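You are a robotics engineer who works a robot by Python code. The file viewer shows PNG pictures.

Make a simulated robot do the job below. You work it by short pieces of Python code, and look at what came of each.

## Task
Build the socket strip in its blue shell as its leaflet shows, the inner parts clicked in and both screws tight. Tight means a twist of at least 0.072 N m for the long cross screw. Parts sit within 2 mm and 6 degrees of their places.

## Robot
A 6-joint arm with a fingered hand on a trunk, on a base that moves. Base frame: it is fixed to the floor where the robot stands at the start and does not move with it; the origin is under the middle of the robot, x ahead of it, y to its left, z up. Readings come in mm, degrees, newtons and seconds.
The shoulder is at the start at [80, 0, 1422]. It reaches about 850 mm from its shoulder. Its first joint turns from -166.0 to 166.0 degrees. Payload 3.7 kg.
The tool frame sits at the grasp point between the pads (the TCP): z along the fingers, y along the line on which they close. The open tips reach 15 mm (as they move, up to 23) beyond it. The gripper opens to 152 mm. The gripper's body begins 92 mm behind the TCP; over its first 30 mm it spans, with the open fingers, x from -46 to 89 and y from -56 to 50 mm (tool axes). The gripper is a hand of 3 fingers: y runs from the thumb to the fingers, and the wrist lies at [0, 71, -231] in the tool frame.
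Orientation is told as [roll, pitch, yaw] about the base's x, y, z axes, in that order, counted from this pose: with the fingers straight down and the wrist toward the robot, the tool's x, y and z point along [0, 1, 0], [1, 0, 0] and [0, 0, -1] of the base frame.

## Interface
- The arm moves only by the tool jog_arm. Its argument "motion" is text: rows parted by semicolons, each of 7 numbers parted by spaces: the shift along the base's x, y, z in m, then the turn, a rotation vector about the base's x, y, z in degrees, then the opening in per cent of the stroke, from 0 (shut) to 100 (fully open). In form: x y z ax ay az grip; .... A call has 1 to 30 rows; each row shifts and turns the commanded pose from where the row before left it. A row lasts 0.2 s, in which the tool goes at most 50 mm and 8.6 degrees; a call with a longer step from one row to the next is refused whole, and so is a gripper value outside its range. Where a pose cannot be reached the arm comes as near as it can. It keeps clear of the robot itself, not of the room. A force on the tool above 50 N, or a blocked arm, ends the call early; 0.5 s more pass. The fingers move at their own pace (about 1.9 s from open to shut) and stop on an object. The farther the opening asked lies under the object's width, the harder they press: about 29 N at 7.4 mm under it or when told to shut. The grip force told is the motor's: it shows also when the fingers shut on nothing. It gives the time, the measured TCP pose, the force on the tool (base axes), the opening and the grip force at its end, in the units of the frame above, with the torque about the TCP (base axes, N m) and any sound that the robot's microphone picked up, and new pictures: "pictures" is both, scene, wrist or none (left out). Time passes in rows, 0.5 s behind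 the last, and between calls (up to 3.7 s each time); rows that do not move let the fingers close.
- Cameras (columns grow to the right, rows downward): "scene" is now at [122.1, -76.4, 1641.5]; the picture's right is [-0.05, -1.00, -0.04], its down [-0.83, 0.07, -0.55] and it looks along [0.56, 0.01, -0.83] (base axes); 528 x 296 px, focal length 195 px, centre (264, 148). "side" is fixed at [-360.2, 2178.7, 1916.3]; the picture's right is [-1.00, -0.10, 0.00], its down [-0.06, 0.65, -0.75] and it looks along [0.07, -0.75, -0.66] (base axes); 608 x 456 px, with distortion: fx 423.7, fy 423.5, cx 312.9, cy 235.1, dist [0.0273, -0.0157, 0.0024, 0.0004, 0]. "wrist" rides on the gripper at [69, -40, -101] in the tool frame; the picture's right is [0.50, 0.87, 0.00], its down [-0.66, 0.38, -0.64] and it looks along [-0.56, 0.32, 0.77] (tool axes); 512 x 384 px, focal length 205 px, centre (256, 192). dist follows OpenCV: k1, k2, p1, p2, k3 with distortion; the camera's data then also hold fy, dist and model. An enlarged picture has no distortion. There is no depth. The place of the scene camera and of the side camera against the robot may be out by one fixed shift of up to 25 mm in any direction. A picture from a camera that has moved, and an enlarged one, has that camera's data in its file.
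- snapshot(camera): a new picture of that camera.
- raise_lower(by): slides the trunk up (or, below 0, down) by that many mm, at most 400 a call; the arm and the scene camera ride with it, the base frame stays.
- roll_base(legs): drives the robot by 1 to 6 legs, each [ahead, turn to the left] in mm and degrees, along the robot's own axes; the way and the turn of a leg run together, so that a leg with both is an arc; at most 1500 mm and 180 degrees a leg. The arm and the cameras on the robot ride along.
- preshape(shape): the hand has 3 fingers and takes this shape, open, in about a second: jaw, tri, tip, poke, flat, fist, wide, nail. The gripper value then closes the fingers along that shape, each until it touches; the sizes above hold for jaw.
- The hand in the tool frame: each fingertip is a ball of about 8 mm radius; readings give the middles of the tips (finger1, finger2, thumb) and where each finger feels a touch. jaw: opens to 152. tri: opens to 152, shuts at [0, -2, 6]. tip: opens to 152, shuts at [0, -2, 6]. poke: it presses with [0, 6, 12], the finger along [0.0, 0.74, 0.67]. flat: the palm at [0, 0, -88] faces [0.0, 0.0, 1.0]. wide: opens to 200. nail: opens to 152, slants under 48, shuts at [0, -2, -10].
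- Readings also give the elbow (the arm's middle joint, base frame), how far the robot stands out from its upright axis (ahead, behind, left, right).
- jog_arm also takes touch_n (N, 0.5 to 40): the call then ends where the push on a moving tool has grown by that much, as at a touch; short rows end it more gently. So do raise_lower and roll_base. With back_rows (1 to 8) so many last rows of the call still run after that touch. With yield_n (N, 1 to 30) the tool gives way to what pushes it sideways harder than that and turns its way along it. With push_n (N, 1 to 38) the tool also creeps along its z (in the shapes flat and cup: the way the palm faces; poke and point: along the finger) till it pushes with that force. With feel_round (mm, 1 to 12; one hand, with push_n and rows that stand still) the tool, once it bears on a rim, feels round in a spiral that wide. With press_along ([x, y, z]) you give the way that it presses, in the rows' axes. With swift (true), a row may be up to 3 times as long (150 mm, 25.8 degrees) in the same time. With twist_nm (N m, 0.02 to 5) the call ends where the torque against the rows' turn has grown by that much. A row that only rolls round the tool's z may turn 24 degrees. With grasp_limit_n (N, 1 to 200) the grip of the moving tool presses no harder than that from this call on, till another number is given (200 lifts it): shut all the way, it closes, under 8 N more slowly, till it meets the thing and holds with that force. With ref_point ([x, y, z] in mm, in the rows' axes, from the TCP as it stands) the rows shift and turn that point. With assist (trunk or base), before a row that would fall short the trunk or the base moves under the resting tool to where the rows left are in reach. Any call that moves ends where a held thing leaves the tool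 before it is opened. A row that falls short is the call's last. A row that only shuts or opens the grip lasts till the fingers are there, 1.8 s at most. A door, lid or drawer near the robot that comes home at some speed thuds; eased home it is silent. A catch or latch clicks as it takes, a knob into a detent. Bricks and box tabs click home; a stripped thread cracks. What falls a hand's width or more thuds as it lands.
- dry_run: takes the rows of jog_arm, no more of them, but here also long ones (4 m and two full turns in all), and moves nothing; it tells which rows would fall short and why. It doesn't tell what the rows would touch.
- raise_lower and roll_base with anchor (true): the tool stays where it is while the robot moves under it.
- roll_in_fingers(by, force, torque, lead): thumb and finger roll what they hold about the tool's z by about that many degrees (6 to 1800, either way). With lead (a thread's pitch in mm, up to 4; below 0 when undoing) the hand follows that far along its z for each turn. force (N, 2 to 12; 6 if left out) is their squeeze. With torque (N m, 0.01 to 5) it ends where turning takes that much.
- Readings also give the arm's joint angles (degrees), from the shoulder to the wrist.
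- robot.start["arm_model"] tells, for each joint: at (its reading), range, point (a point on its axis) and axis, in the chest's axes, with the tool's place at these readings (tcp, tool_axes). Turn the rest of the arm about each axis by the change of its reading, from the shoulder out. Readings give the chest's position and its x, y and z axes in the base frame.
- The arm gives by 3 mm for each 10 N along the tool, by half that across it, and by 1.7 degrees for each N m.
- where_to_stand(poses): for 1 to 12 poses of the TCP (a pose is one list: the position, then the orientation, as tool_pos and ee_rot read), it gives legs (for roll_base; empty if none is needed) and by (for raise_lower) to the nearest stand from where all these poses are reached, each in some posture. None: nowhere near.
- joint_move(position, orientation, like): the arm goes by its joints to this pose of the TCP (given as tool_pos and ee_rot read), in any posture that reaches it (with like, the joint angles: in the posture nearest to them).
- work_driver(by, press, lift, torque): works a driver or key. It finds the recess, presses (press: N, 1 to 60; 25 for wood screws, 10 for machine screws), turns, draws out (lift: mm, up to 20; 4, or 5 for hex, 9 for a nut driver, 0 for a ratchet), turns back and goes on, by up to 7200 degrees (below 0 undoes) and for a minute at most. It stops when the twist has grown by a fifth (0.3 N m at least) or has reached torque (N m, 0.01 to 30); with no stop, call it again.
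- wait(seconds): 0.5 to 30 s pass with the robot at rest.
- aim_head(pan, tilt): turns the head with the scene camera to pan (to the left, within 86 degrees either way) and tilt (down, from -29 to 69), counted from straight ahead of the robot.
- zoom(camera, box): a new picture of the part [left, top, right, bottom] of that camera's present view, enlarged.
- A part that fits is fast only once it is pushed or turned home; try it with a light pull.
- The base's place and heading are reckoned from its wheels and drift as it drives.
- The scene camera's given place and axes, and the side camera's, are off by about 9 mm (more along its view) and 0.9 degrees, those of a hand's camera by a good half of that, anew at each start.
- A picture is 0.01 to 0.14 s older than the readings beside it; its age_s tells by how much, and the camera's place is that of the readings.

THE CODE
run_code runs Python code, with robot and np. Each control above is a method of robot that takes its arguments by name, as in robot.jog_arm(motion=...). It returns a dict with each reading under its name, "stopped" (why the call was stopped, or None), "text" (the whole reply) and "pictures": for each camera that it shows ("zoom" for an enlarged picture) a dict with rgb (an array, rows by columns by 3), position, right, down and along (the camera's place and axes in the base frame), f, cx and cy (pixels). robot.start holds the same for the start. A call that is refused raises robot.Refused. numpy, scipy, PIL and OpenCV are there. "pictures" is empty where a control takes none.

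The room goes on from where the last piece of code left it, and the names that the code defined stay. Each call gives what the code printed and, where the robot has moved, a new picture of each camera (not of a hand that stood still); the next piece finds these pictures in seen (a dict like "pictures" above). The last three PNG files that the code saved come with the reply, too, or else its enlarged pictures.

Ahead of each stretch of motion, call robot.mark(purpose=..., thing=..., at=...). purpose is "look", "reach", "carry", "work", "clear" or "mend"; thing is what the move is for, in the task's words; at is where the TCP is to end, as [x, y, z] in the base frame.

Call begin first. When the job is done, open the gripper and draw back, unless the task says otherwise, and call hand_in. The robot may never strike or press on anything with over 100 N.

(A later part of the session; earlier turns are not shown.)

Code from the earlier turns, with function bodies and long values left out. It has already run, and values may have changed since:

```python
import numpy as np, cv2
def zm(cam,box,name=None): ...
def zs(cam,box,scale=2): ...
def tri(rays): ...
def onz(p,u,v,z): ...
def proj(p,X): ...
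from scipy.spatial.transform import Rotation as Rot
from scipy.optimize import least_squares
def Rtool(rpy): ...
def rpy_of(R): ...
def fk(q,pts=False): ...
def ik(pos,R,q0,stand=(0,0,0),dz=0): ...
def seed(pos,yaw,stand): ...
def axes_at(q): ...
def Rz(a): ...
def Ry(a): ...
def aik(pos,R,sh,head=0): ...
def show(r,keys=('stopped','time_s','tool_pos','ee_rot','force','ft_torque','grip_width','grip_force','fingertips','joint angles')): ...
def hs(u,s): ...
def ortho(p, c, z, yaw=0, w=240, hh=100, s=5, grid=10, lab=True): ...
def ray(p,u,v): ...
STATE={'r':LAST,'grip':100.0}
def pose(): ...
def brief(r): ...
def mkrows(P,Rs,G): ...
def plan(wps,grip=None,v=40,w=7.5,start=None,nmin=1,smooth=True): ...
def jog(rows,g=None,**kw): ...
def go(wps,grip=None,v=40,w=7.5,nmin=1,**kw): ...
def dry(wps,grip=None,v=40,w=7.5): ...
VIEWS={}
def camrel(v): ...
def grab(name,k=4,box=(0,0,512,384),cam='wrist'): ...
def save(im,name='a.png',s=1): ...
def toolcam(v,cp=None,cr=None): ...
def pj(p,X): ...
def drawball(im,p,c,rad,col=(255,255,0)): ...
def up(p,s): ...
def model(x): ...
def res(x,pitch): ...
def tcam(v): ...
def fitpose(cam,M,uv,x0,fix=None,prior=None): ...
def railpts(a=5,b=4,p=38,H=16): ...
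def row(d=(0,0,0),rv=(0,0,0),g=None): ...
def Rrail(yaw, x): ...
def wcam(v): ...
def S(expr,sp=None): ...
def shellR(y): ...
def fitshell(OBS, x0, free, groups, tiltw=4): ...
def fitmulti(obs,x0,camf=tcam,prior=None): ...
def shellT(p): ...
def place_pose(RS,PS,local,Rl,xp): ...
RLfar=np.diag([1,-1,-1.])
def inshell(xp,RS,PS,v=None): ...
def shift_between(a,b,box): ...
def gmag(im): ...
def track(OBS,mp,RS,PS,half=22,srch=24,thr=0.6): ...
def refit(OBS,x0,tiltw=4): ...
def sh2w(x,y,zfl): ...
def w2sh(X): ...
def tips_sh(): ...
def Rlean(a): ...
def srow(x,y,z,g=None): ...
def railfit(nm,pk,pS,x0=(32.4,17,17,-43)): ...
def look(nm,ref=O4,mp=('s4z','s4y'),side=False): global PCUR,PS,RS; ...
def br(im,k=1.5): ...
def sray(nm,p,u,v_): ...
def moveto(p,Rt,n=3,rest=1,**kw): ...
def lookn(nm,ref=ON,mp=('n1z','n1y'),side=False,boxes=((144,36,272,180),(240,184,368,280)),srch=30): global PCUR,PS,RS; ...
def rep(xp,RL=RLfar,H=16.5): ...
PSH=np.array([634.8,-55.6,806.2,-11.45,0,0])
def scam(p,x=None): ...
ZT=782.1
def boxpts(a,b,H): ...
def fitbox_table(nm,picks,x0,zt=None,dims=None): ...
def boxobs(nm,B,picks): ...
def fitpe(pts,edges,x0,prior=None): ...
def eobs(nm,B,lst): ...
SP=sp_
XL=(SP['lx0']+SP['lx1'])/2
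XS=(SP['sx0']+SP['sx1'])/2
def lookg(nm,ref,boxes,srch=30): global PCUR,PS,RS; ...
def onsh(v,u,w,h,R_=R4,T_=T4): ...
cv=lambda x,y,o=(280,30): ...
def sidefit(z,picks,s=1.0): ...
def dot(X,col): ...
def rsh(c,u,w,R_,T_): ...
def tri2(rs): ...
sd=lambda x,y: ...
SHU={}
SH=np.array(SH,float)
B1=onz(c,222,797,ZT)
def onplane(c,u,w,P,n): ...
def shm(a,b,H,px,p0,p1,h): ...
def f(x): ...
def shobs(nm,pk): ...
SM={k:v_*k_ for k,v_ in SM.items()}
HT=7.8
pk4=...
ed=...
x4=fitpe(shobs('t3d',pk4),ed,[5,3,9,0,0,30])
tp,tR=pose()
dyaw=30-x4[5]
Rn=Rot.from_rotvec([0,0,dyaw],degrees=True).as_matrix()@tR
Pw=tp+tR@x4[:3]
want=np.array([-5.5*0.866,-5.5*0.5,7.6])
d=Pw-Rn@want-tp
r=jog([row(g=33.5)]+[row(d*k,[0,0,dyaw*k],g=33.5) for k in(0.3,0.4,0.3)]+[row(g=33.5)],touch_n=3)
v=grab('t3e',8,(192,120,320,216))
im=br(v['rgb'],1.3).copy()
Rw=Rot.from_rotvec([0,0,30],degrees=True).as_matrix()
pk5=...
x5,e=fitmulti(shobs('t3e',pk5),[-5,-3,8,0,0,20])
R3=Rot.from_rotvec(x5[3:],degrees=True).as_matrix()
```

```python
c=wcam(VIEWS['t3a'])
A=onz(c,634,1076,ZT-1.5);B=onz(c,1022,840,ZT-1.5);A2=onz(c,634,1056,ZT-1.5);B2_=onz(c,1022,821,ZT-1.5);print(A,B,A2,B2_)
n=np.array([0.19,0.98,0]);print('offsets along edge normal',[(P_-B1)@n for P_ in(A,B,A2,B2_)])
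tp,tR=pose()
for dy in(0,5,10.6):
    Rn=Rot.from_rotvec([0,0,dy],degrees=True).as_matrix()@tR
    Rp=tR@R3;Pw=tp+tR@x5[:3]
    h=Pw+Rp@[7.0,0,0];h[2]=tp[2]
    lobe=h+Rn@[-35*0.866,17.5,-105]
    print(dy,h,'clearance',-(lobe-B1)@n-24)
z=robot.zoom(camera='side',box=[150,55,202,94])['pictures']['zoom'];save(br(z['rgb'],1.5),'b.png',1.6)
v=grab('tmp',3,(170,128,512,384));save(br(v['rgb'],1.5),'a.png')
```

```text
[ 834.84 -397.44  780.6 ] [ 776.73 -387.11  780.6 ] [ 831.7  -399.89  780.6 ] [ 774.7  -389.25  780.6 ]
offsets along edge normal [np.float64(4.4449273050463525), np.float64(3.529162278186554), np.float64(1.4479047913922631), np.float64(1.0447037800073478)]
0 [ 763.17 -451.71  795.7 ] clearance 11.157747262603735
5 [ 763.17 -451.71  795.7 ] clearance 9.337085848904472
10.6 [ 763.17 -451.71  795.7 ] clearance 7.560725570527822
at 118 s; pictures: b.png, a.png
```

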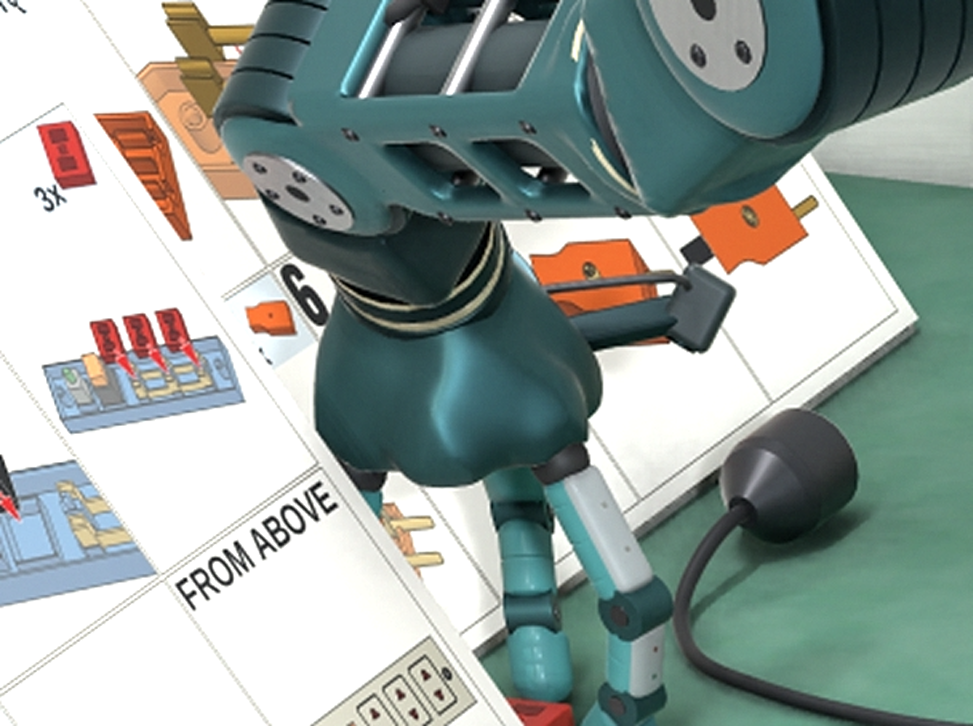

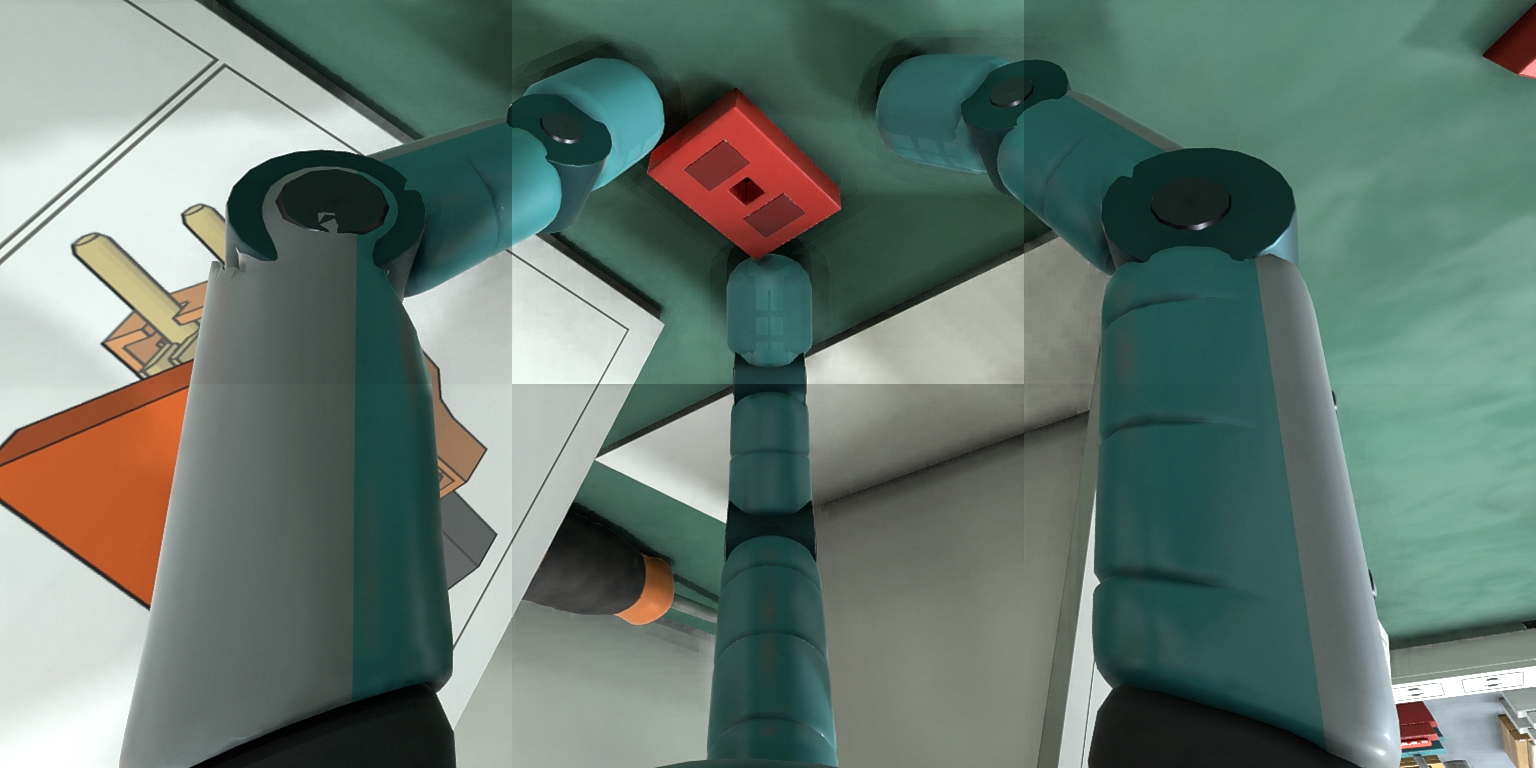

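```python
Pw=tp+tR@x5[:3];Rp=tR@R3
h=Pw+Rp@[6.3,0,0];h[2]=tp[2]-0.3
d=h-tp;print(d)
r=jog([row(d*k,[0,0,10.3*k],g=33.5) for k in(0.3,0.4,0.3)]+[row(g=33.5)],touch_n=2.5)
print(r['stopped'],r['text'][:300])
v=grab('t3f',8,(192,120,320,216))
want=np.array([-6.3*0.866,-6.3*0.5,7.6])
im=br(v['rgb'],1.3).copy();Rw=Rot.from_rotvec([0,0,30],degrees=True).as_matrix()
for k,M in SM.items():
    u=pj(tcam(v),Rw@M+want);cv2.circle(im,(int(round(u[0])),int(round(u[1]))),3,(255,255,0),1)
save(im,'a.png')
```

```text
[ 0.66  0.67 -0.3 ]
time_s: 120.0
tool_pos: [765.6, -452.8, 796.7]
ee_rot: [-0.1, 0.1, 110.0]
force: [1.5, 0.4, 0.6]
ft_torque: [0.03, 0.0, -0.01]
grip_width: 51.2
grip_force: 0.1
fingertips: [[28.6, 17.5, 6.4], [-30.8, 17.8, 7.1], [-0.1, -34.5, 6.4]]
touch: [-, [-27.6, 19.2, 15.0], -]
joint angles: [31.7, 19.5, 0.0, 59.4, -31.1, -49.6, -127.9]
joints allow a turn about the tool's z of: [60.0, -20.0]
stopped in row 4: the force on the tool changed by as much as was asked; the commanded pose now lies on the row's line, as far along as the tool got
stopped in row 4: the force on the tool changed by as much as was asked; the commanded pose now lies on the row's line, as far along as the tool got time_s: 120.0
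tool_pos: [765.6, -452.8, 796.7]
ee_rot: [-0.1, 0.1, 110.0]
force: [1.5, 0.4, 0.6]
ft_torque: [0.03, 0.0, -0.01]
grip_width: 51.2
grip_force: 0.1
shape: jaw
fingertips: [[28.6, 17.5, 6.4], [-30.8, 17.8, 7.1], [-0.1, -34.5, 6.4]]
touch: [-, [-27.6, 19.2, 15.0], -]
joint angles: [31.7, 1
at 120 s; pictures: scene, wrist, side, a.png
```

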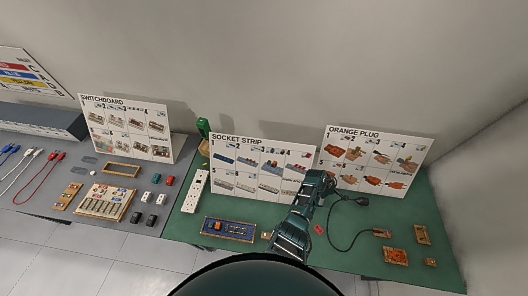

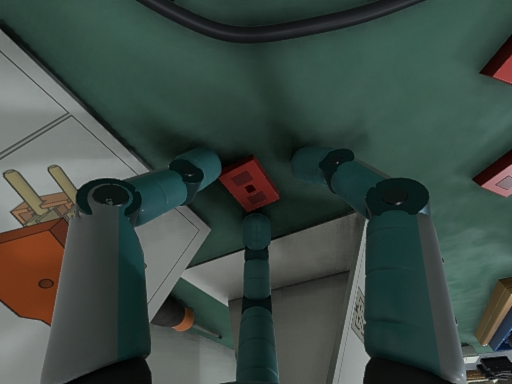

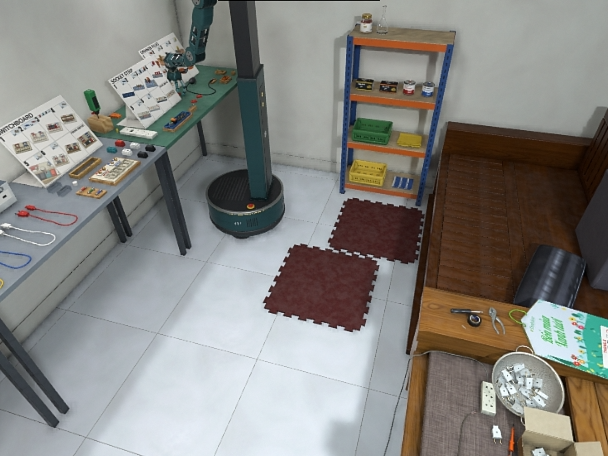

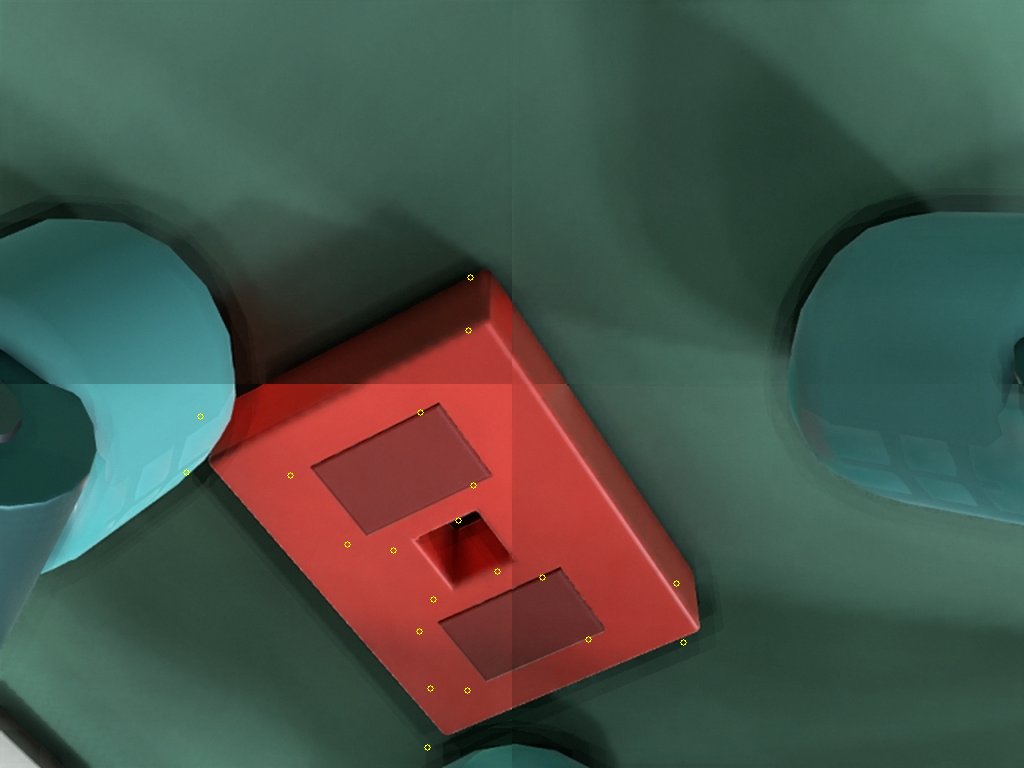

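```python
r=jog([row([0,0,0.4],g=0),row(g=0),row(g=0),row(g=0),row(g=0)],grasp_limit_n=10)
print(r['stopped'],r['text'][:480])
v=grab('t3g',8,(192,120,320,216));save(br(v['rgb'],1.3),'a.png')
```

```text
time_s: 121.8
tool_pos: [765.4, -452.9, 796.9]
ee_rot: [-0.1, 0.1, 110.0]
force: [-1.4, 0.3, 1.0]
mean force: [-0.4, 0.2, 0.67]
ft_torque: [0.03, 0.01, -0.03]
grip_width: 32.7
grip_force: 0.1
fingertips: [[10.0, 5.7, 7.2], [-25.8, 15.6, 6.2], [0.5, -28.9, 6.2]]
touch: [[7.6, 4.2, 14.6], -, -]
joint angles: [31.7, 19.5, 0.0, 59.4, -31.1, -49.6, -127.9]
joints allow a turn about the tool's z of: [60.0, -20.0]
None time_s: 121.8
tool_pos: [765.4, -452.9, 796.9]
ee_rot: [-0.1, 0.1, 110.0]
force: [-1.4, 0.3, 1.0]
mean force: [-0.4, 0.2, 0.67]
ft_torque: [0.03, 0.01, -0.03]
grip_width: 32.7
grip_force: 0.1
shape: jaw
fingertips: [[10.0, 5.7, 7.2], [-25.8, 15.6, 6.2], [0.5, -28.9, 6.2]]
touch: [[7.6, 4.2, 14.6], -, -]
joint angles: [31.7, 19.5, 0.0, 59.4, -31.1, -49.6, -127.9]
elbow: [531.5, -252.3, 1113.8]
joints allow a turn about the tool's z of: [60.0, -20.0]
trunk travel left (down, up
at 122 s; pictures: scene, wrist, side, a.png
```

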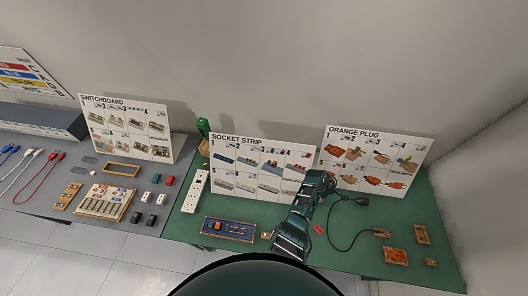

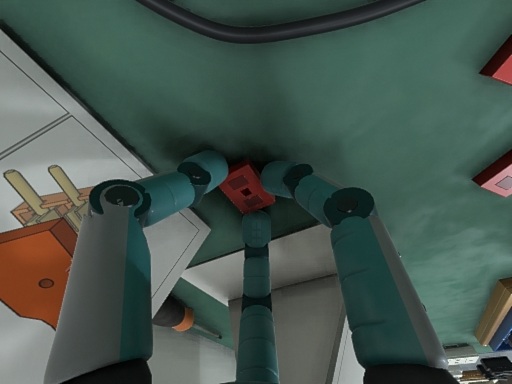

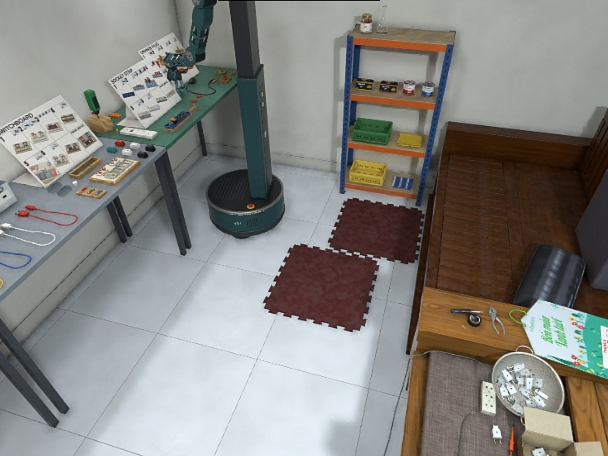

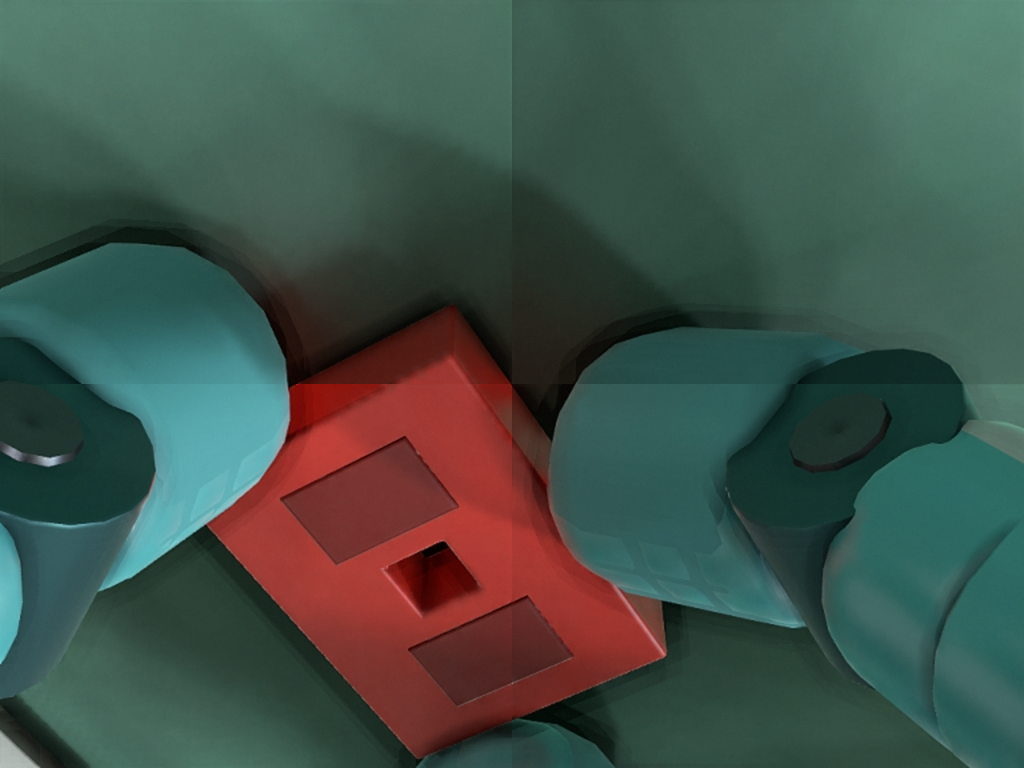

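```python
r=jog([row(g=0)]*4,grasp_limit_n=10)
print(r['stopped'],r['text'][:480])
v=grab('t3h',8,(192,128,320,224));save(br(v['rgb'],1.3),'a.png')
```

```text
time_s: 123.2
tool_pos: [765.6, -452.9, 796.8]
ee_rot: [-0.1, 0.2, 110.0]
force: [-0.1, 0.0, 1.3]
mean force: [0.06, -0.08, 0.48]
ft_torque: [-0.01, -0.01, -0.02]
grip_width: 30.8
grip_force: 8.0
fingertips: [[4.4, 2.7, 4.3], [-24.3, 14.1, 5.6], [-0.1, -26.2, 4.8]]
touch: [[-1.1, -0.5, 7.4], [-20.9, 9.2, 8.5], [-2.7, -21.9, 8.1]]
joint angles: [31.7, 19.5, 0.0, 59.4, -31.1, -49.6, -127.8]
joints allow a turn about the tool's z of: [60.0, -20.0]
None time_s: 123.2
tool_pos: [765.6, -452.9, 796.8]
ee_rot: [-0.1, 0.2, 110.0]
force: [-0.1, 0.0, 1.3]
mean force: [0.06, -0.08, 0.48]
ft_torque: [-0.01, -0.01, -0.02]
grip_width: 30.8
grip_force: 8.0
shape: jaw
fingertips: [[4.4, 2.7, 4.3], [-24.3, 14.1, 5.6], [-0.1, -26.2, 4.8]]
touch: [[-1.1, -0.5, 7.4], [-20.9, 9.2, 8.5], [-2.7, -21.9, 8.1]]
joint angles: [31.7, 19.5, 0.0, 59.4, -31.1, -49.6, -127.8]
elbow: [531.5, -252.3, 1113.8]
joints allow a turn about the tool's z of: [60
at 123 s; pictures: scene, wrist, side, a.png
```

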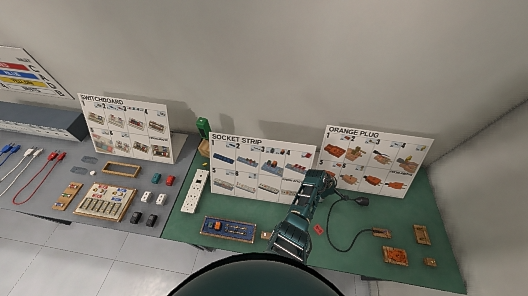

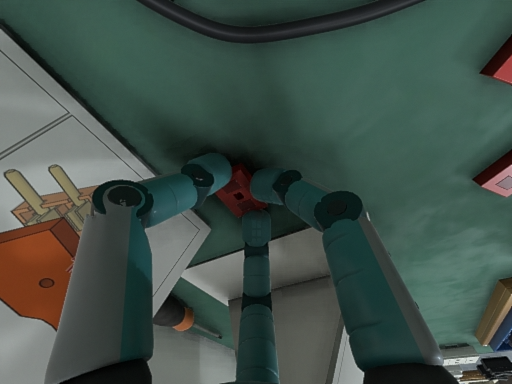

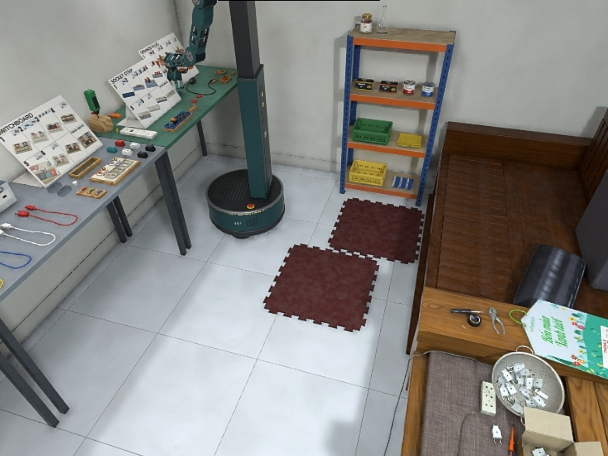

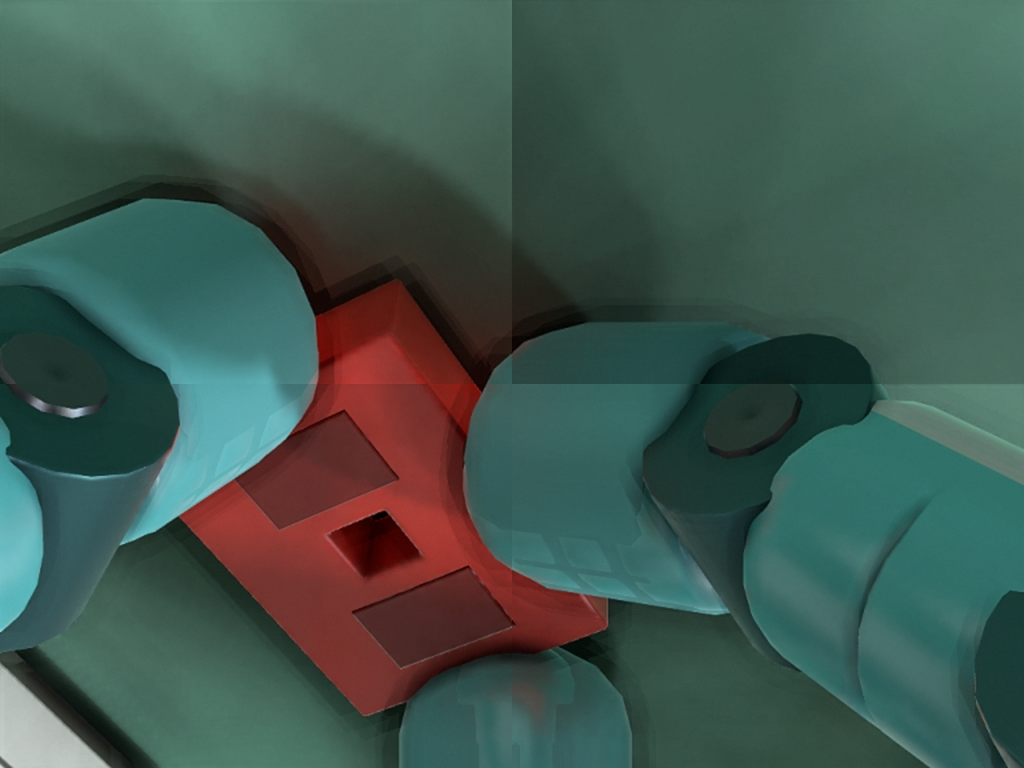

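```python
pk6={'0':(392,335),'1':(607,628),'2':(366,717),'4':(400,279),'n+o':(345,409),'n+i':(398,479),'n-i':(279,530),'f+i':(469,566),'f+o':(515,625),'f-o':(402,669),'f-i':(351,611),'h+-':(385,509),'h++':(423,559),'h-+':(366,583),'h--':(326,535)}
x6,e=fitmulti(shobs('t3h',pk6),[-12,-7,8,0,0,30]);print(x6,np.abs(e).mean())
R3=Rot.from_rotvec(x6[3:],degrees=True).as_matrix()
print(np.array([R3@SM[str(i)]+x6[:3] for i in range(8)]).round(1))
RS,PS=shellT(PSH)
X1=SP['x2']-38
p,Rt=place_pose(RS,PS,[X1,0,SP['zf']+24+HT+8],RLfar,x6)
print(p,rpy_of(Rt),aik(p,Rt,SH))
for h in (0,):
    p0,Rt0=place_pose(RS,PS,[X1,0,SP['zf']+16.7+HT],RLfar,x6)
    print(aik(p0,Rt0,SH),[w2sh(p0+Rt0@np.array(t)).round(1) for t in STATE['r']['fingertips']])
tp,tR=pose()
wps=[(tp+[-2,-1,18],110),(tp+[-55,-2,52],112),((690,-330,872),140),(p+[14,-40,22],rpy_of(Rt)-[0,0,8]),(p,rpy_of(Rt))]
dry(wps,v=42)
rows,Y,g=plan(wps,None,42,7.5)
for y in Y: q,m=aik(y[:3],Rtool(y[3:]),SH);print(y.round(0),q.round(0),round(m))
```

```text
[-14.16  -5.3    8.61  -1.04   2.6   30.12] 1.090285101930925
[[  6.2 -14.4   8.1]
 [-12.   16.8   7.9]
 [-34.5   3.8   9.1]
 [-16.4 -27.4   9.3]
 [  6.5 -14.1  15.9]
 [-11.7  17.1  15.7]
 [-34.2   4.   16.9]
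 [-16.1 -27.2  17.1]]
[635.33 -65.46 841.42] [  -2.22    1.66 -161.36] (array([ -25.23,  -20.48,    0.  ,  113.82,   -3.42,  -51.76, -171.52]), np.float64(0.4788932664572485))
(array([ -25.23,  -20.22,    0.  ,  110.3 ,   -3.59,  -48.51, -171.26]), np.float64(0.7381480790218973)) [array([14.5,  2.4, 27.9]), array([ -4.6, -21.9,  27.3]), array([-3.9, 25.1, 28.4])]
15 every row is in reach
fingertips at the last pose, as now bent (base frame): [[635.0, -69.0, 837.0], [615.0, -46.0, 837.0], [660.0, -56.0, 837.0]]
[ 766. -453.  797.   -0.    0.  110.] [  32.   19.    0.   60.  -31.  -50. -128.] 40
[ 761. -454.  816.   -0.    0.  110.] [  33.   18.    0.   67.  -29.  -54. -132.] 40
[ 727. -455.  838.    0.    0.  111.] [  36.   12.    0.   80.  -24.  -59. -141.] 31
[ 708. -438.  852.    0.    0.  116.] [  36.    7.    0.   90.  -20.  -62. -148.] 24
[ 703. -406.  858.    0.    0.  123.] [  34.    2.    0.   97.  -17.  -63. -154.] 18
[ 697. -374.  864.    0.    0.  130.] [  31.   -2.    0.  103.  -14.  -63. -159.] 13
[ 692. -341.  870.    0.    0.  137.] [  27.   -6.    0.  108.  -11.  -64. -163.] 9
[ 686. -309.  871.   -0.    0.  145.] [  23.   -9.    0.  112.   -9.  -63. -167.] 5
[ 680. -277.  870.   -1.    0.  152.] [  19.  -13.    0.  115.   -6.  -62. -169.] 3
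[ 675. -245.  869.   -1.    1.  159.] [  13.  -16.    0.  117.   -5.  -61. -172.] 0
[ 669. -212.  868.   -1.    1.  167.] [   8.  -18.    0.  118.   -3.  -59. -173.] -1
[ 663. -180.  866.   -1.    1.  174.] [   1.  -20.    0.  119.   -3.  -58. -174.] -2
[ 657. -148.  865.   -2.    1.  181.] [  -6.  -21.    0.  119.   -2.  -57. -174.] -2
[ 651. -116.  864.   -2.    2.  188.] [ -13.  -21.    0.  119.   -2.  -57. -174.] -2
[641. -83. 851.  -2.   2. 195.] [ -21.  -21.    0.  116.   -3.  -54. -173.] -1
[635. -65. 841.  -2.   2. 199.] [ -25.  -20.    0.  114.   -3.  -52. -172.] 0
at 123 s; pictures: scene, wrist, side
```

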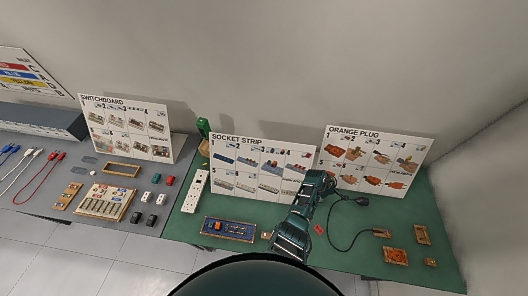

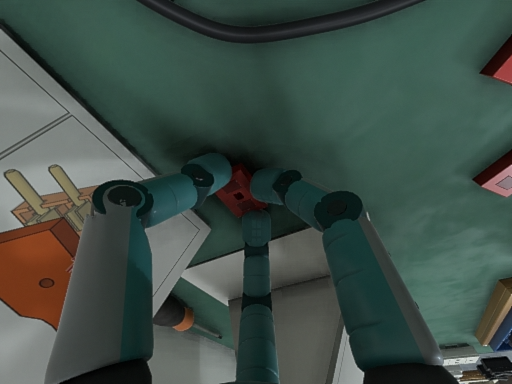

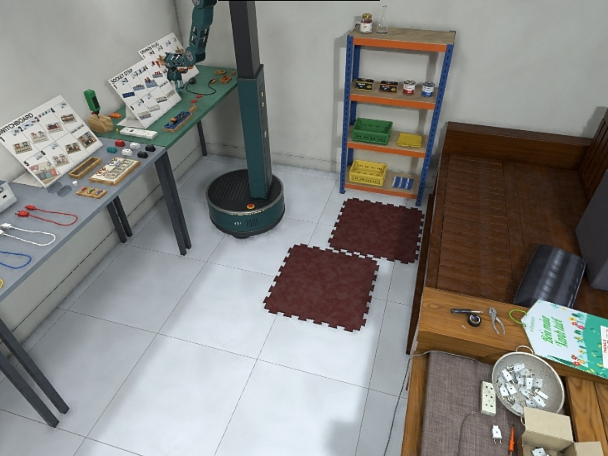

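```python
x6l,e=fitmulti(shobs('t3h',pk6),[-14,-5,8,0,0,30],prior=np.array([0,0,0,5,5,0]));print(x6l,np.abs(e).mean())
for hd,ah in((0,0),(-15,0),(-25,0),(-35,0),(-25,20)):
    a=np.radians(hd);b=np.array([325.8,-174.2])+ah*np.array([np.cos(a/2),np.sin(a/2)])
    sh=np.r_[b+79.2*np.array([np.cos(a),np.sin(a)]),1421.5]
    p0,Rt0=place_pose(RS,PS,[X1,0,SP['zf']+16.7+HT],RLfar,x6l)
    out=[('post1',aik(p0,Rt0,sh,hd))]
    for k in(0,1):
        out.append(('post%d'%(k+2),aik(sh2w(SP['x2']+38*k+14,0,32.5),Rtool([0,0,78.6]),sh+[0,0,55],hd)))
    for k in '12':
        yw=SHU[k][1]+90;t=np.radians(yw)
        out.append(('pick'+k,aik(SHU[k][0]+[-12*np.cos(t),-12*np.sin(t),9],Rtool([0,0,yw]),sh+[0,0,55],hd)))
    print(hd,ah,sh.round(0),[(n,q[5:].round(0).tolist(),round(m,1)) for n,(q,m) in out])
```

```text
[-14.23  -5.25   8.65  -0.25   1.25  30.43] 1.2597128262994206
0 0 [ 405. -174. 1422.] [('post1', [-50.0, -170.0], np.float64(1.6)), ('post2', [-108.0, -50.0], np.float64(7.2)), ('post3', [-105.0, -55.0], np.float64(10.4)), ('pick1', [-40.0, -138.0], np.float64(33.5)), ('pick2', [-34.0, -172.0], np.float64(-0.0))]
-15 0 [ 402. -195. 1422.] [('post1', [-52.0, -164.0], np.float64(8.0)), ('post2', [-109.0, -47.0], np.float64(5.9)), ('post3', [-107.0, -52.0], np.float64(8.4)), ('pick1', [-42.0, -132.0], np.float64(39.6)), ('pick2', [-34.0, -166.0], np.float64(5.6))]
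-25 0 [ 398. -208. 1422.] [('post1', [-53.0, -161.0], np.float64(10.9)), ('post2', [-109.0, -45.0], np.float64(5.5)), ('post3', [-107.0, -50.0], np.float64(7.5)), ('pick1', [-44.0, -128.0], np.float64(43.9)), ('pick2', [-35.0, -162.0], np.float64(10.2))]
-35 0 [ 391. -220. 1422.] [('post1', [-53.0, -159.0], np.float64(12.8)), ('post2', [-110.0, -44.0], np.float64(5.5)), ('post3', [-108.0, -49.0], np.float64(7.1)), ('pick1', [-46.0, -124.0], np.float64(47.8)), ('pick2', [-36.0, -157.0], np.float64(15.0))]
-25 20 [ 417. -212. 1422.] [('post1', [-53.0, -156.0], np.float64(16.3)), ('post2', [-111.0, -42.0], np.float64(3.9)), ('post3', [-109.0, -48.0], np.float64(6.0)), ('pick1', [-43.0, -129.0], np.float64(42.6)), ('pick2', [-35.0, -166.0], np.float64(6.1))]
at 123 s; pictures: none, as the robot has not moved
```

```python
p,Rt=place_pose(RS,PS,[X1,0,SP['zf']+24+HT+22],RLfar,x6l)
tp,tR=pose()
wps=[(tp+[-2,-1,18],110),(tp+[-55,-2,52],111),((690,-330,872),130),(p+[12,-40,10],178),(p,190)]
rows,Y,g=plan(wps,None,42,7.5)
print([round(aik(y[:3],Rtool(y[3:]),SH)[1]) for y in Y],p)
robot.mark(purpose='carry',thing='shutter',at=list(p-[0,0,28]))
r=jog(rows)
print(r['stopped'],r['text'][:420])
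```

```text
[40, 40, 32, 26, 23, 21, 19, 18, 17, 17, 17, 18, 19, 17, 16] [635.58 -65.32 855.84]
time_s: 126.5
tool_pos: [634.8, -64.4, 856.4]
ee_rot: [-0.2, 0.1, -170.3]
force: [-0.9, -0.7, -0.4]
ft_torque: [0.01, -0.01, 0.02]
grip_width: 27.5
grip_force: 4.7
fingertips: [[-1.1, -0.5, 1.6], [-19.2, 11.7, 4.4], [-0.6, -24.4, 4.9]]
touch: [-, [-20.5, 6.5, 12.8], [-5.1, -25.8, 13.7]]
joint angles: [-31.2, -18.8, 0.0, 116.3, -15.4, -60.1, -155.7]
joints allow a turn about the tool's z of: [90.0, -10.0]
None time_s: 126.5
tool_pos: [634.8, -64.4, 856.4]
ee_rot: [-0.2, 0.1, -170.3]
force: [-0.9, -0.7, -0.4]
ft_torque: [0.01, -0.01, 0.02]
grip_width: 27.5
grip_force: 4.7
shape: jaw
fingertips: [[-1.1, -0.5, 1.6], [-19.2, 11.7, 4.4], [-0.6, -24.4, 4.9]]
touch: [-, [-20.5, 6.5, 12.8], [-5.1, -25.8, 13.7]]
joint angles: [-31.2, -18.8, 0.0, 116.3, -15.4, -60.1, -155.7]
elbow: [335.1, -215.7, 1086.4]
joints allow a turn about t
at 126 s; pictures: scene, wrist, side
```

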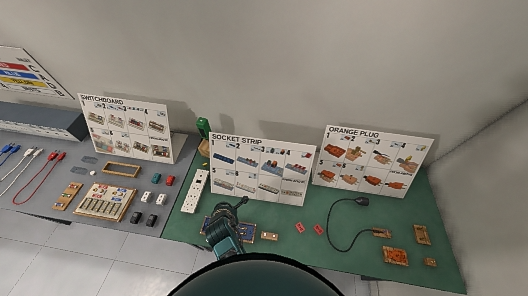

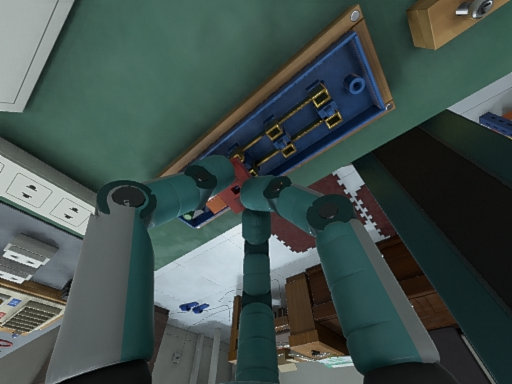

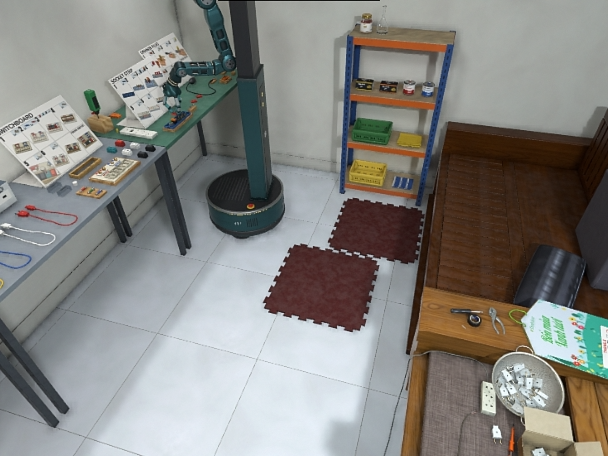

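```python
v=grab('t3i',8,(192,128,320,224));save(br(v['rgb'],1.3),'a.png')
z=robot.zoom(camera='side',box=[158,100,197,129])['pictures']['zoom'];save(br(z['rgb'],1.5),'b.png',1.8)
```

```text
at 126 s; pictures: a.png, b.png
```

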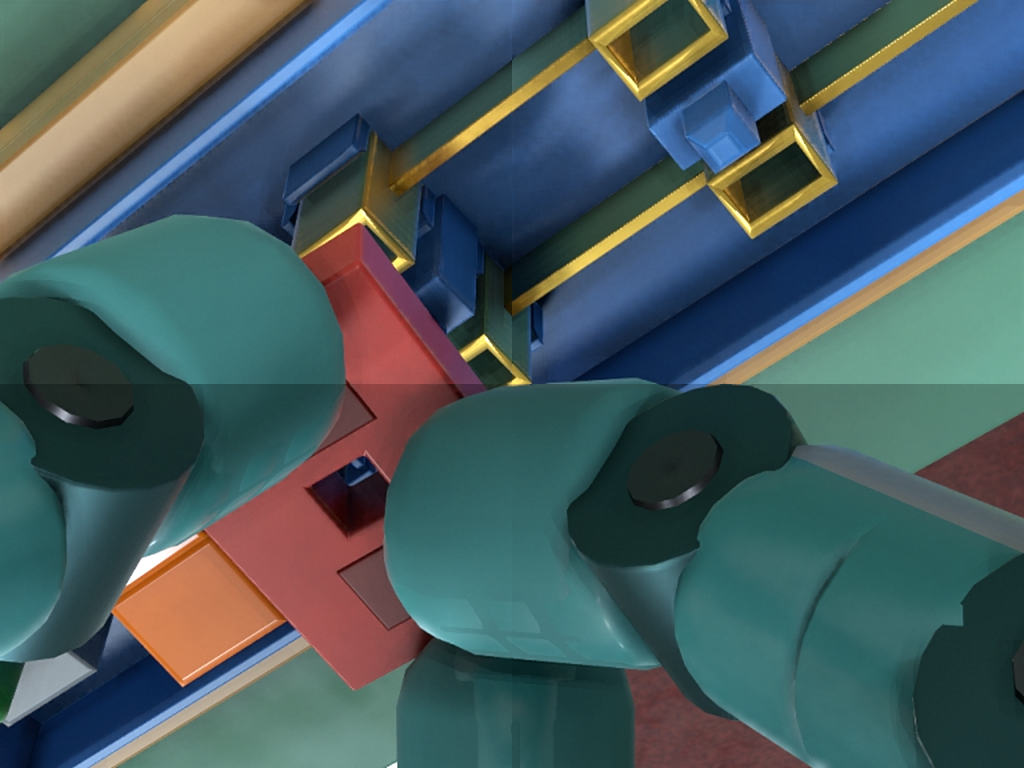

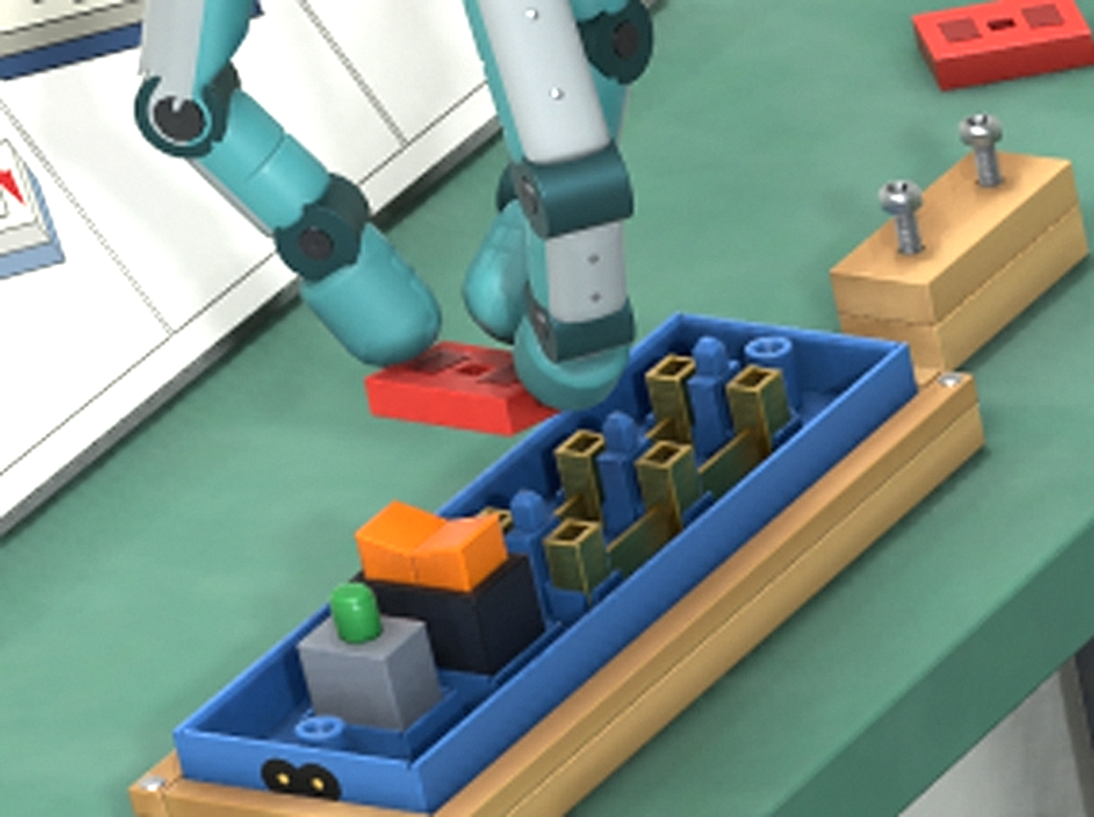

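```python
pk7={'0':(363,261),'4':(360,222),'2':(355,690),'n+i':(377,417),'f-i':(337,572),'f-o':(388,630),'h+-':(366,449),'h--':(303,489),'h-+':(348,538)}
ed=[('t3i',SM['3'],SM['2'],204,531),('t3i',SM['1'],SM['2'],430,643),('t3i',SM['0'],SM['1'],462,398),('t3i',SM['4'],SM['5'],486,389),('t3i',SM['4'],SM['7'],300,256)]
x7=fitpe(shobs('t3i',pk7),ed,[-14,-5,13,0,0,30])
R3=Rot.from_rotvec(x7[3:],degrees=True).as_matrix()
print(np.array([R3@SM[str(i)]+x7[:3] for i in range(8)]).round(1))
v=grab('t3j',8,(256,72,384,168));save(br(v['rgb'],1.3),'a.png')
O7=[('t3i',e,u,v_) for e,u,v_ in [('x2-5,5.5,zf+16.5',641,101),('x2-5,13.5,zf+16.5',587,38),('x2+5,5.5,zf+16.5',729,35),('x2+5,-5.5,zf+16.5',797,123),('x2+5,-13.5,zf+16.5',838,182),('x2-5,-13.5,zf+16.5',752,239),('x2-5,-5.5,zf+16.5',706,182),('x2-33,13.5,zf+16.5',362,206),('x2-33,5.5,zf+16.5',416,262),('x2-33,-5.5,zf+16.5',484,334),('x2-33,-13.5,zf+16.5',532,383),('x2-38+tl,to,zf',359,112),('XS-8,-12,zf+33.2',183,687),('XS-8,0,zf+30',112,608),('XS+8,-12,zf+33.2',287,622)]]
SP['XS']=XS;SP['XL']=XL
PCUR=refit(O7,PSH);RS,PS=shellT(PCUR)
for nm,ex,u,v_ in O7: print(ex,(pj(wcam(VIEWS[nm]),RS@S(ex)+PS)-[u,v_]).round(1),end='; ')
print();rep(x7,H=HT)
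```

```text
fit [-13.    -7.99  12.71  -0.16  -7.49  28.29] res [-2.2  1.4 -0.4 -1.1 -2.   1.   0.6 -0.8 -0.3 -1.8 -0.3 -2.5 -0.5  4.5  3.2 -0.5 -0.2 -1.7 -0.9  5.1  2.   0.1  2.1]
[[  6.9 -17.7  14.9]
 [-10.2  14.1  13.7]
 [-32.9   1.7  10.5]
 [-15.9 -30.   11.7]
 [  5.9 -17.9  22.7]
 [-11.1  13.8  21.4]
 [-33.9   1.5  18.2]
 [-16.8 -30.3  19.4]]
shell [634.3  -54.79 807.12 -11.18   0.06   0.08] n 15 rms 1.52 med 0.84
x2-5,5.5,zf+16.5 [-1.  -0.4]; x2-5,13.5,zf+16.5 [ 1.1 -0.5]; x2+5,5.5,zf+16.5 [-0.3  1.7]; x2+5,-5.5,zf+16.5 [-2.6 -0.3]; x2+5,-13.5,zf+16.5 [ 1.4 -0.5]; x2-5,-13.5,zf+16.5 [ 1.1 -0.9]; x2-5,-5.5,zf+16.5 [1.2 0.2]; x2-33,13.5,zf+16.5 [-0.5  2.2]; x2-33,5.5,zf+16.5 [-0.8  0.8]; x2-33,-5.5,zf+16.5 [ 1.1 -0.3]; x2-33,-13.5,zf+16.5 [ 1.1 -0.5]; x2-38+tl,to,zf [-1.2  2.3]; XS-8,-12,zf+33.2 [0.1 0.1]; XS-8,0,zf+30 [-5.4 -2.5]; XS+8,-12,zf+33.2 [ 0.7 -0.7]; 
part [-5.74  5.13 36.63] turn [-1.4   7.46 -7.42] foot [-6.76  5.   41.38]
at 126 s; pictures: a.png
```

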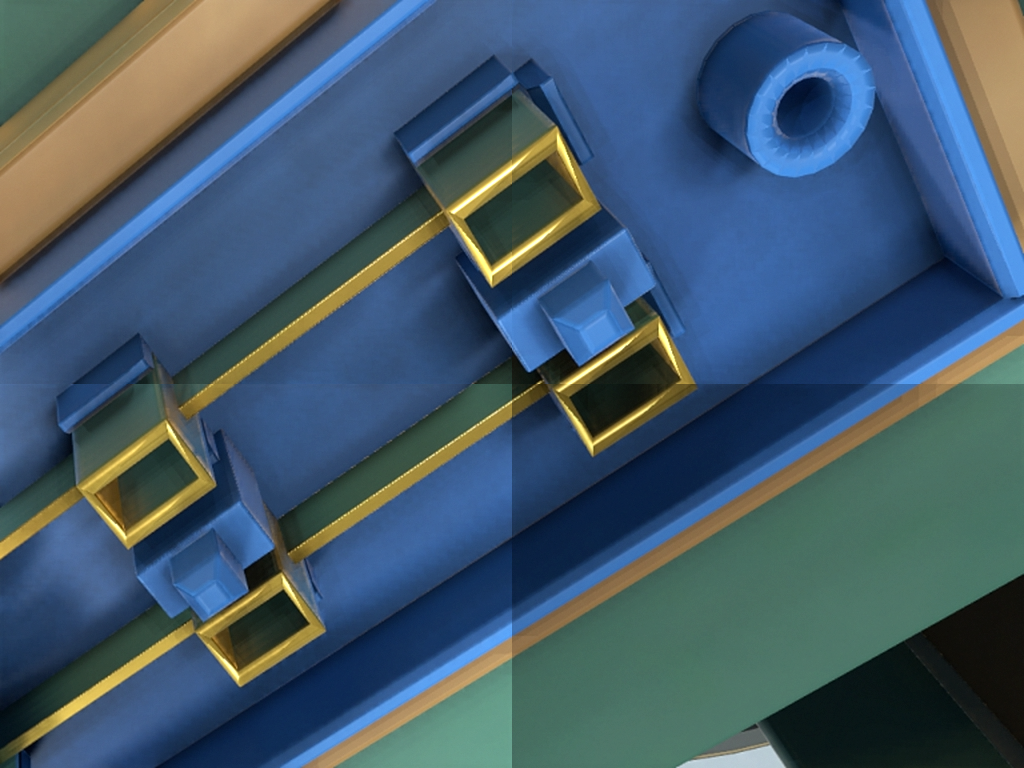

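```python
cs=sidefit(z,[('-L,W,0',(174,735)),('-L,-W,0',(417,766)),('L,W,0',(680,314)),('L,-W,0',(908,344)),('x2-43,-13.5,zf+16.5',(579,547)),('x2-43,-5.5,zf+16.5',(543,541)),('x2-33,-13.5,zf+16.5',(605,524)),('x2+43,-13.5,zf+16.5',(784,371))],1.8)
tp,tR=pose()
sp={'3':(366,378),'7':(372,414),'6':(513,435),'2':(507,397),'0':(441,341)}
def f(x):
    R=Rot.from_rotvec(x[3:6],degrees=True).as_matrix();e=[]
    c=tcam(VIEWS['t3i'])
    for k,uv in pk7.items(): e+=list(pj(c,R@SM[k]+x[:3])-uv)
    for nm,A_,B_,u,v_ in ed:
        a,b=pj(c,np.array([A_,B_])@R.T+x[:3]);t=(b-a)/np.linalg.norm(b-a);e.append(t[0]*(v_-a[1])-t[1]*(u-a[0]))
    for k,uv in sp.items(): e+=list(((pj(cs,tp+tR@(R@SM[k]+x[:3]))+0.5)*1.8-0.5-uv)*1.5)
    return np.array(e)
print(f(x7)[-10:].round(1))
s=least_squares(f,x7,loss='soft_l1',f_scale=2);x8=s.x;print(x8,s.fun[-10:].round(1))
rep(x8,H=HT)
for fr in(1,0.6,0):
    xx=x8.copy();p,Rt=place_pose(RS,PS,[X1,0,SP['zf']+24+HT+3],Rot.from_rotvec([0,7.5*(1-fr),-1.0],degrees=True).as_matrix()@RLfar,xx)
    q,m=aik(p,Rt,SH);print(fr,p,rpy_of(Rt),q.round(0),m)
```

```text
[ -0.05  -0.56  -0.43 -12.6    6.56  -1.53] [ 0.3 -0.4 -0.2  0.7 -0.6  0.3  0.8 -0.3 -0.1 -0.9  1.  -0.  -1.   0.4 -0.2  0.2]
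[ 0.   8.6  0.8 10.4 -0.2 14.6 -0.6 15.6 10.7 11.5]
[-11.98  -8.39  11.25  -1.22  -6.19  27.76] [-3.3  0.  -1.   1.5 -1.2  1.7 -3.2  3.1  5.3 -2. ]
part [-4.92  5.86 38.09] turn [-2.19  6.   -6.89] foot [-5.75  5.62 42.81]
1 [630.32 -61.71 841.97] [   6.16   -0.37 -164.41] [ -38.  -18.    0.  112.  -21.  -60. -155.] 16.828045377723015
0.6 [630.19 -62.34 841.26] [   3.5     1.01 -164.43] [ -35.  -19.    0.  113.  -18.  -57. -157.] 15.362297147110382
0 [630.01 -63.2  840.13] [  -0.51    3.06 -164.58] [ -31.  -22.    0.  114.  -13.  -51. -160.] 11.962024411345425
at 126 s; pictures: none, as the robot has not moved
```

```python
p,Rt=place_pose(RS,PS,[X1,0,SP['zf']+24+HT+3],RLfar,x8)
robot.mark(purpose='carry',thing='shutter',at=list(p-[0,0,9]))
r=moveto(p,Rt,n=4,touch_n=3)
print(r['stopped'],r['text'][:420])
v=grab('t3k',8,(192,128,320,224));save(br(v['rgb'],1.3),'a.png')
z=robot.zoom(camera='side',box=[158,100,197,129])['pictures']['zoom'];save(br(z['rgb'],1.5),'b.png',1.8)
```

```text
time_s: 127.8
tool_pos: [631.1, -61.3, 842.8]
ee_rot: [6.1, -0.3, -163.4]
force: [0.1, -0.3, -0.6]
ft_torque: [0.02, 0.0, -0.01]
grip_width: 27.1
grip_force: 4.3
fingertips: [[2.1, 1.8, 2.7], [-19.4, 11.7, 5.4], [-0.6, -24.4, 4.9]]
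touch: [-, [-21.4, 7.0, 13.6], [-4.9, -26.1, 13.9]]
joint angles: [-37.5, -17.9, 0.0, 112.3, -20.4, -59.4, -156.9]
joints allow a turn about the tool's z of: [90.0, -10.0]
None time_s: 127.8
tool_pos: [631.1, -61.3, 842.8]
ee_rot: [6.1, -0.3, -163.4]
force: [0.1, -0.3, -0.6]
ft_torque: [0.02, 0.0, -0.01]
grip_width: 27.1
grip_force: 4.3
shape: jaw
fingertips: [[2.1, 1.8, 2.7], [-19.4, 11.7, 5.4], [-0.6, -24.4, 4.9]]
touch: [-, [-21.4, 7.0, 13.6], [-4.9, -26.1, 13.9]]
joint angles: [-37.5, -17.9, 0.0, 112.3, -20.4, -59.4, -156.9]
elbow: [347.1, -214.3, 1084.6]
joints allow a turn about the t
at 128 s; pictures: scene, wrist, side, a.png, b.png
```

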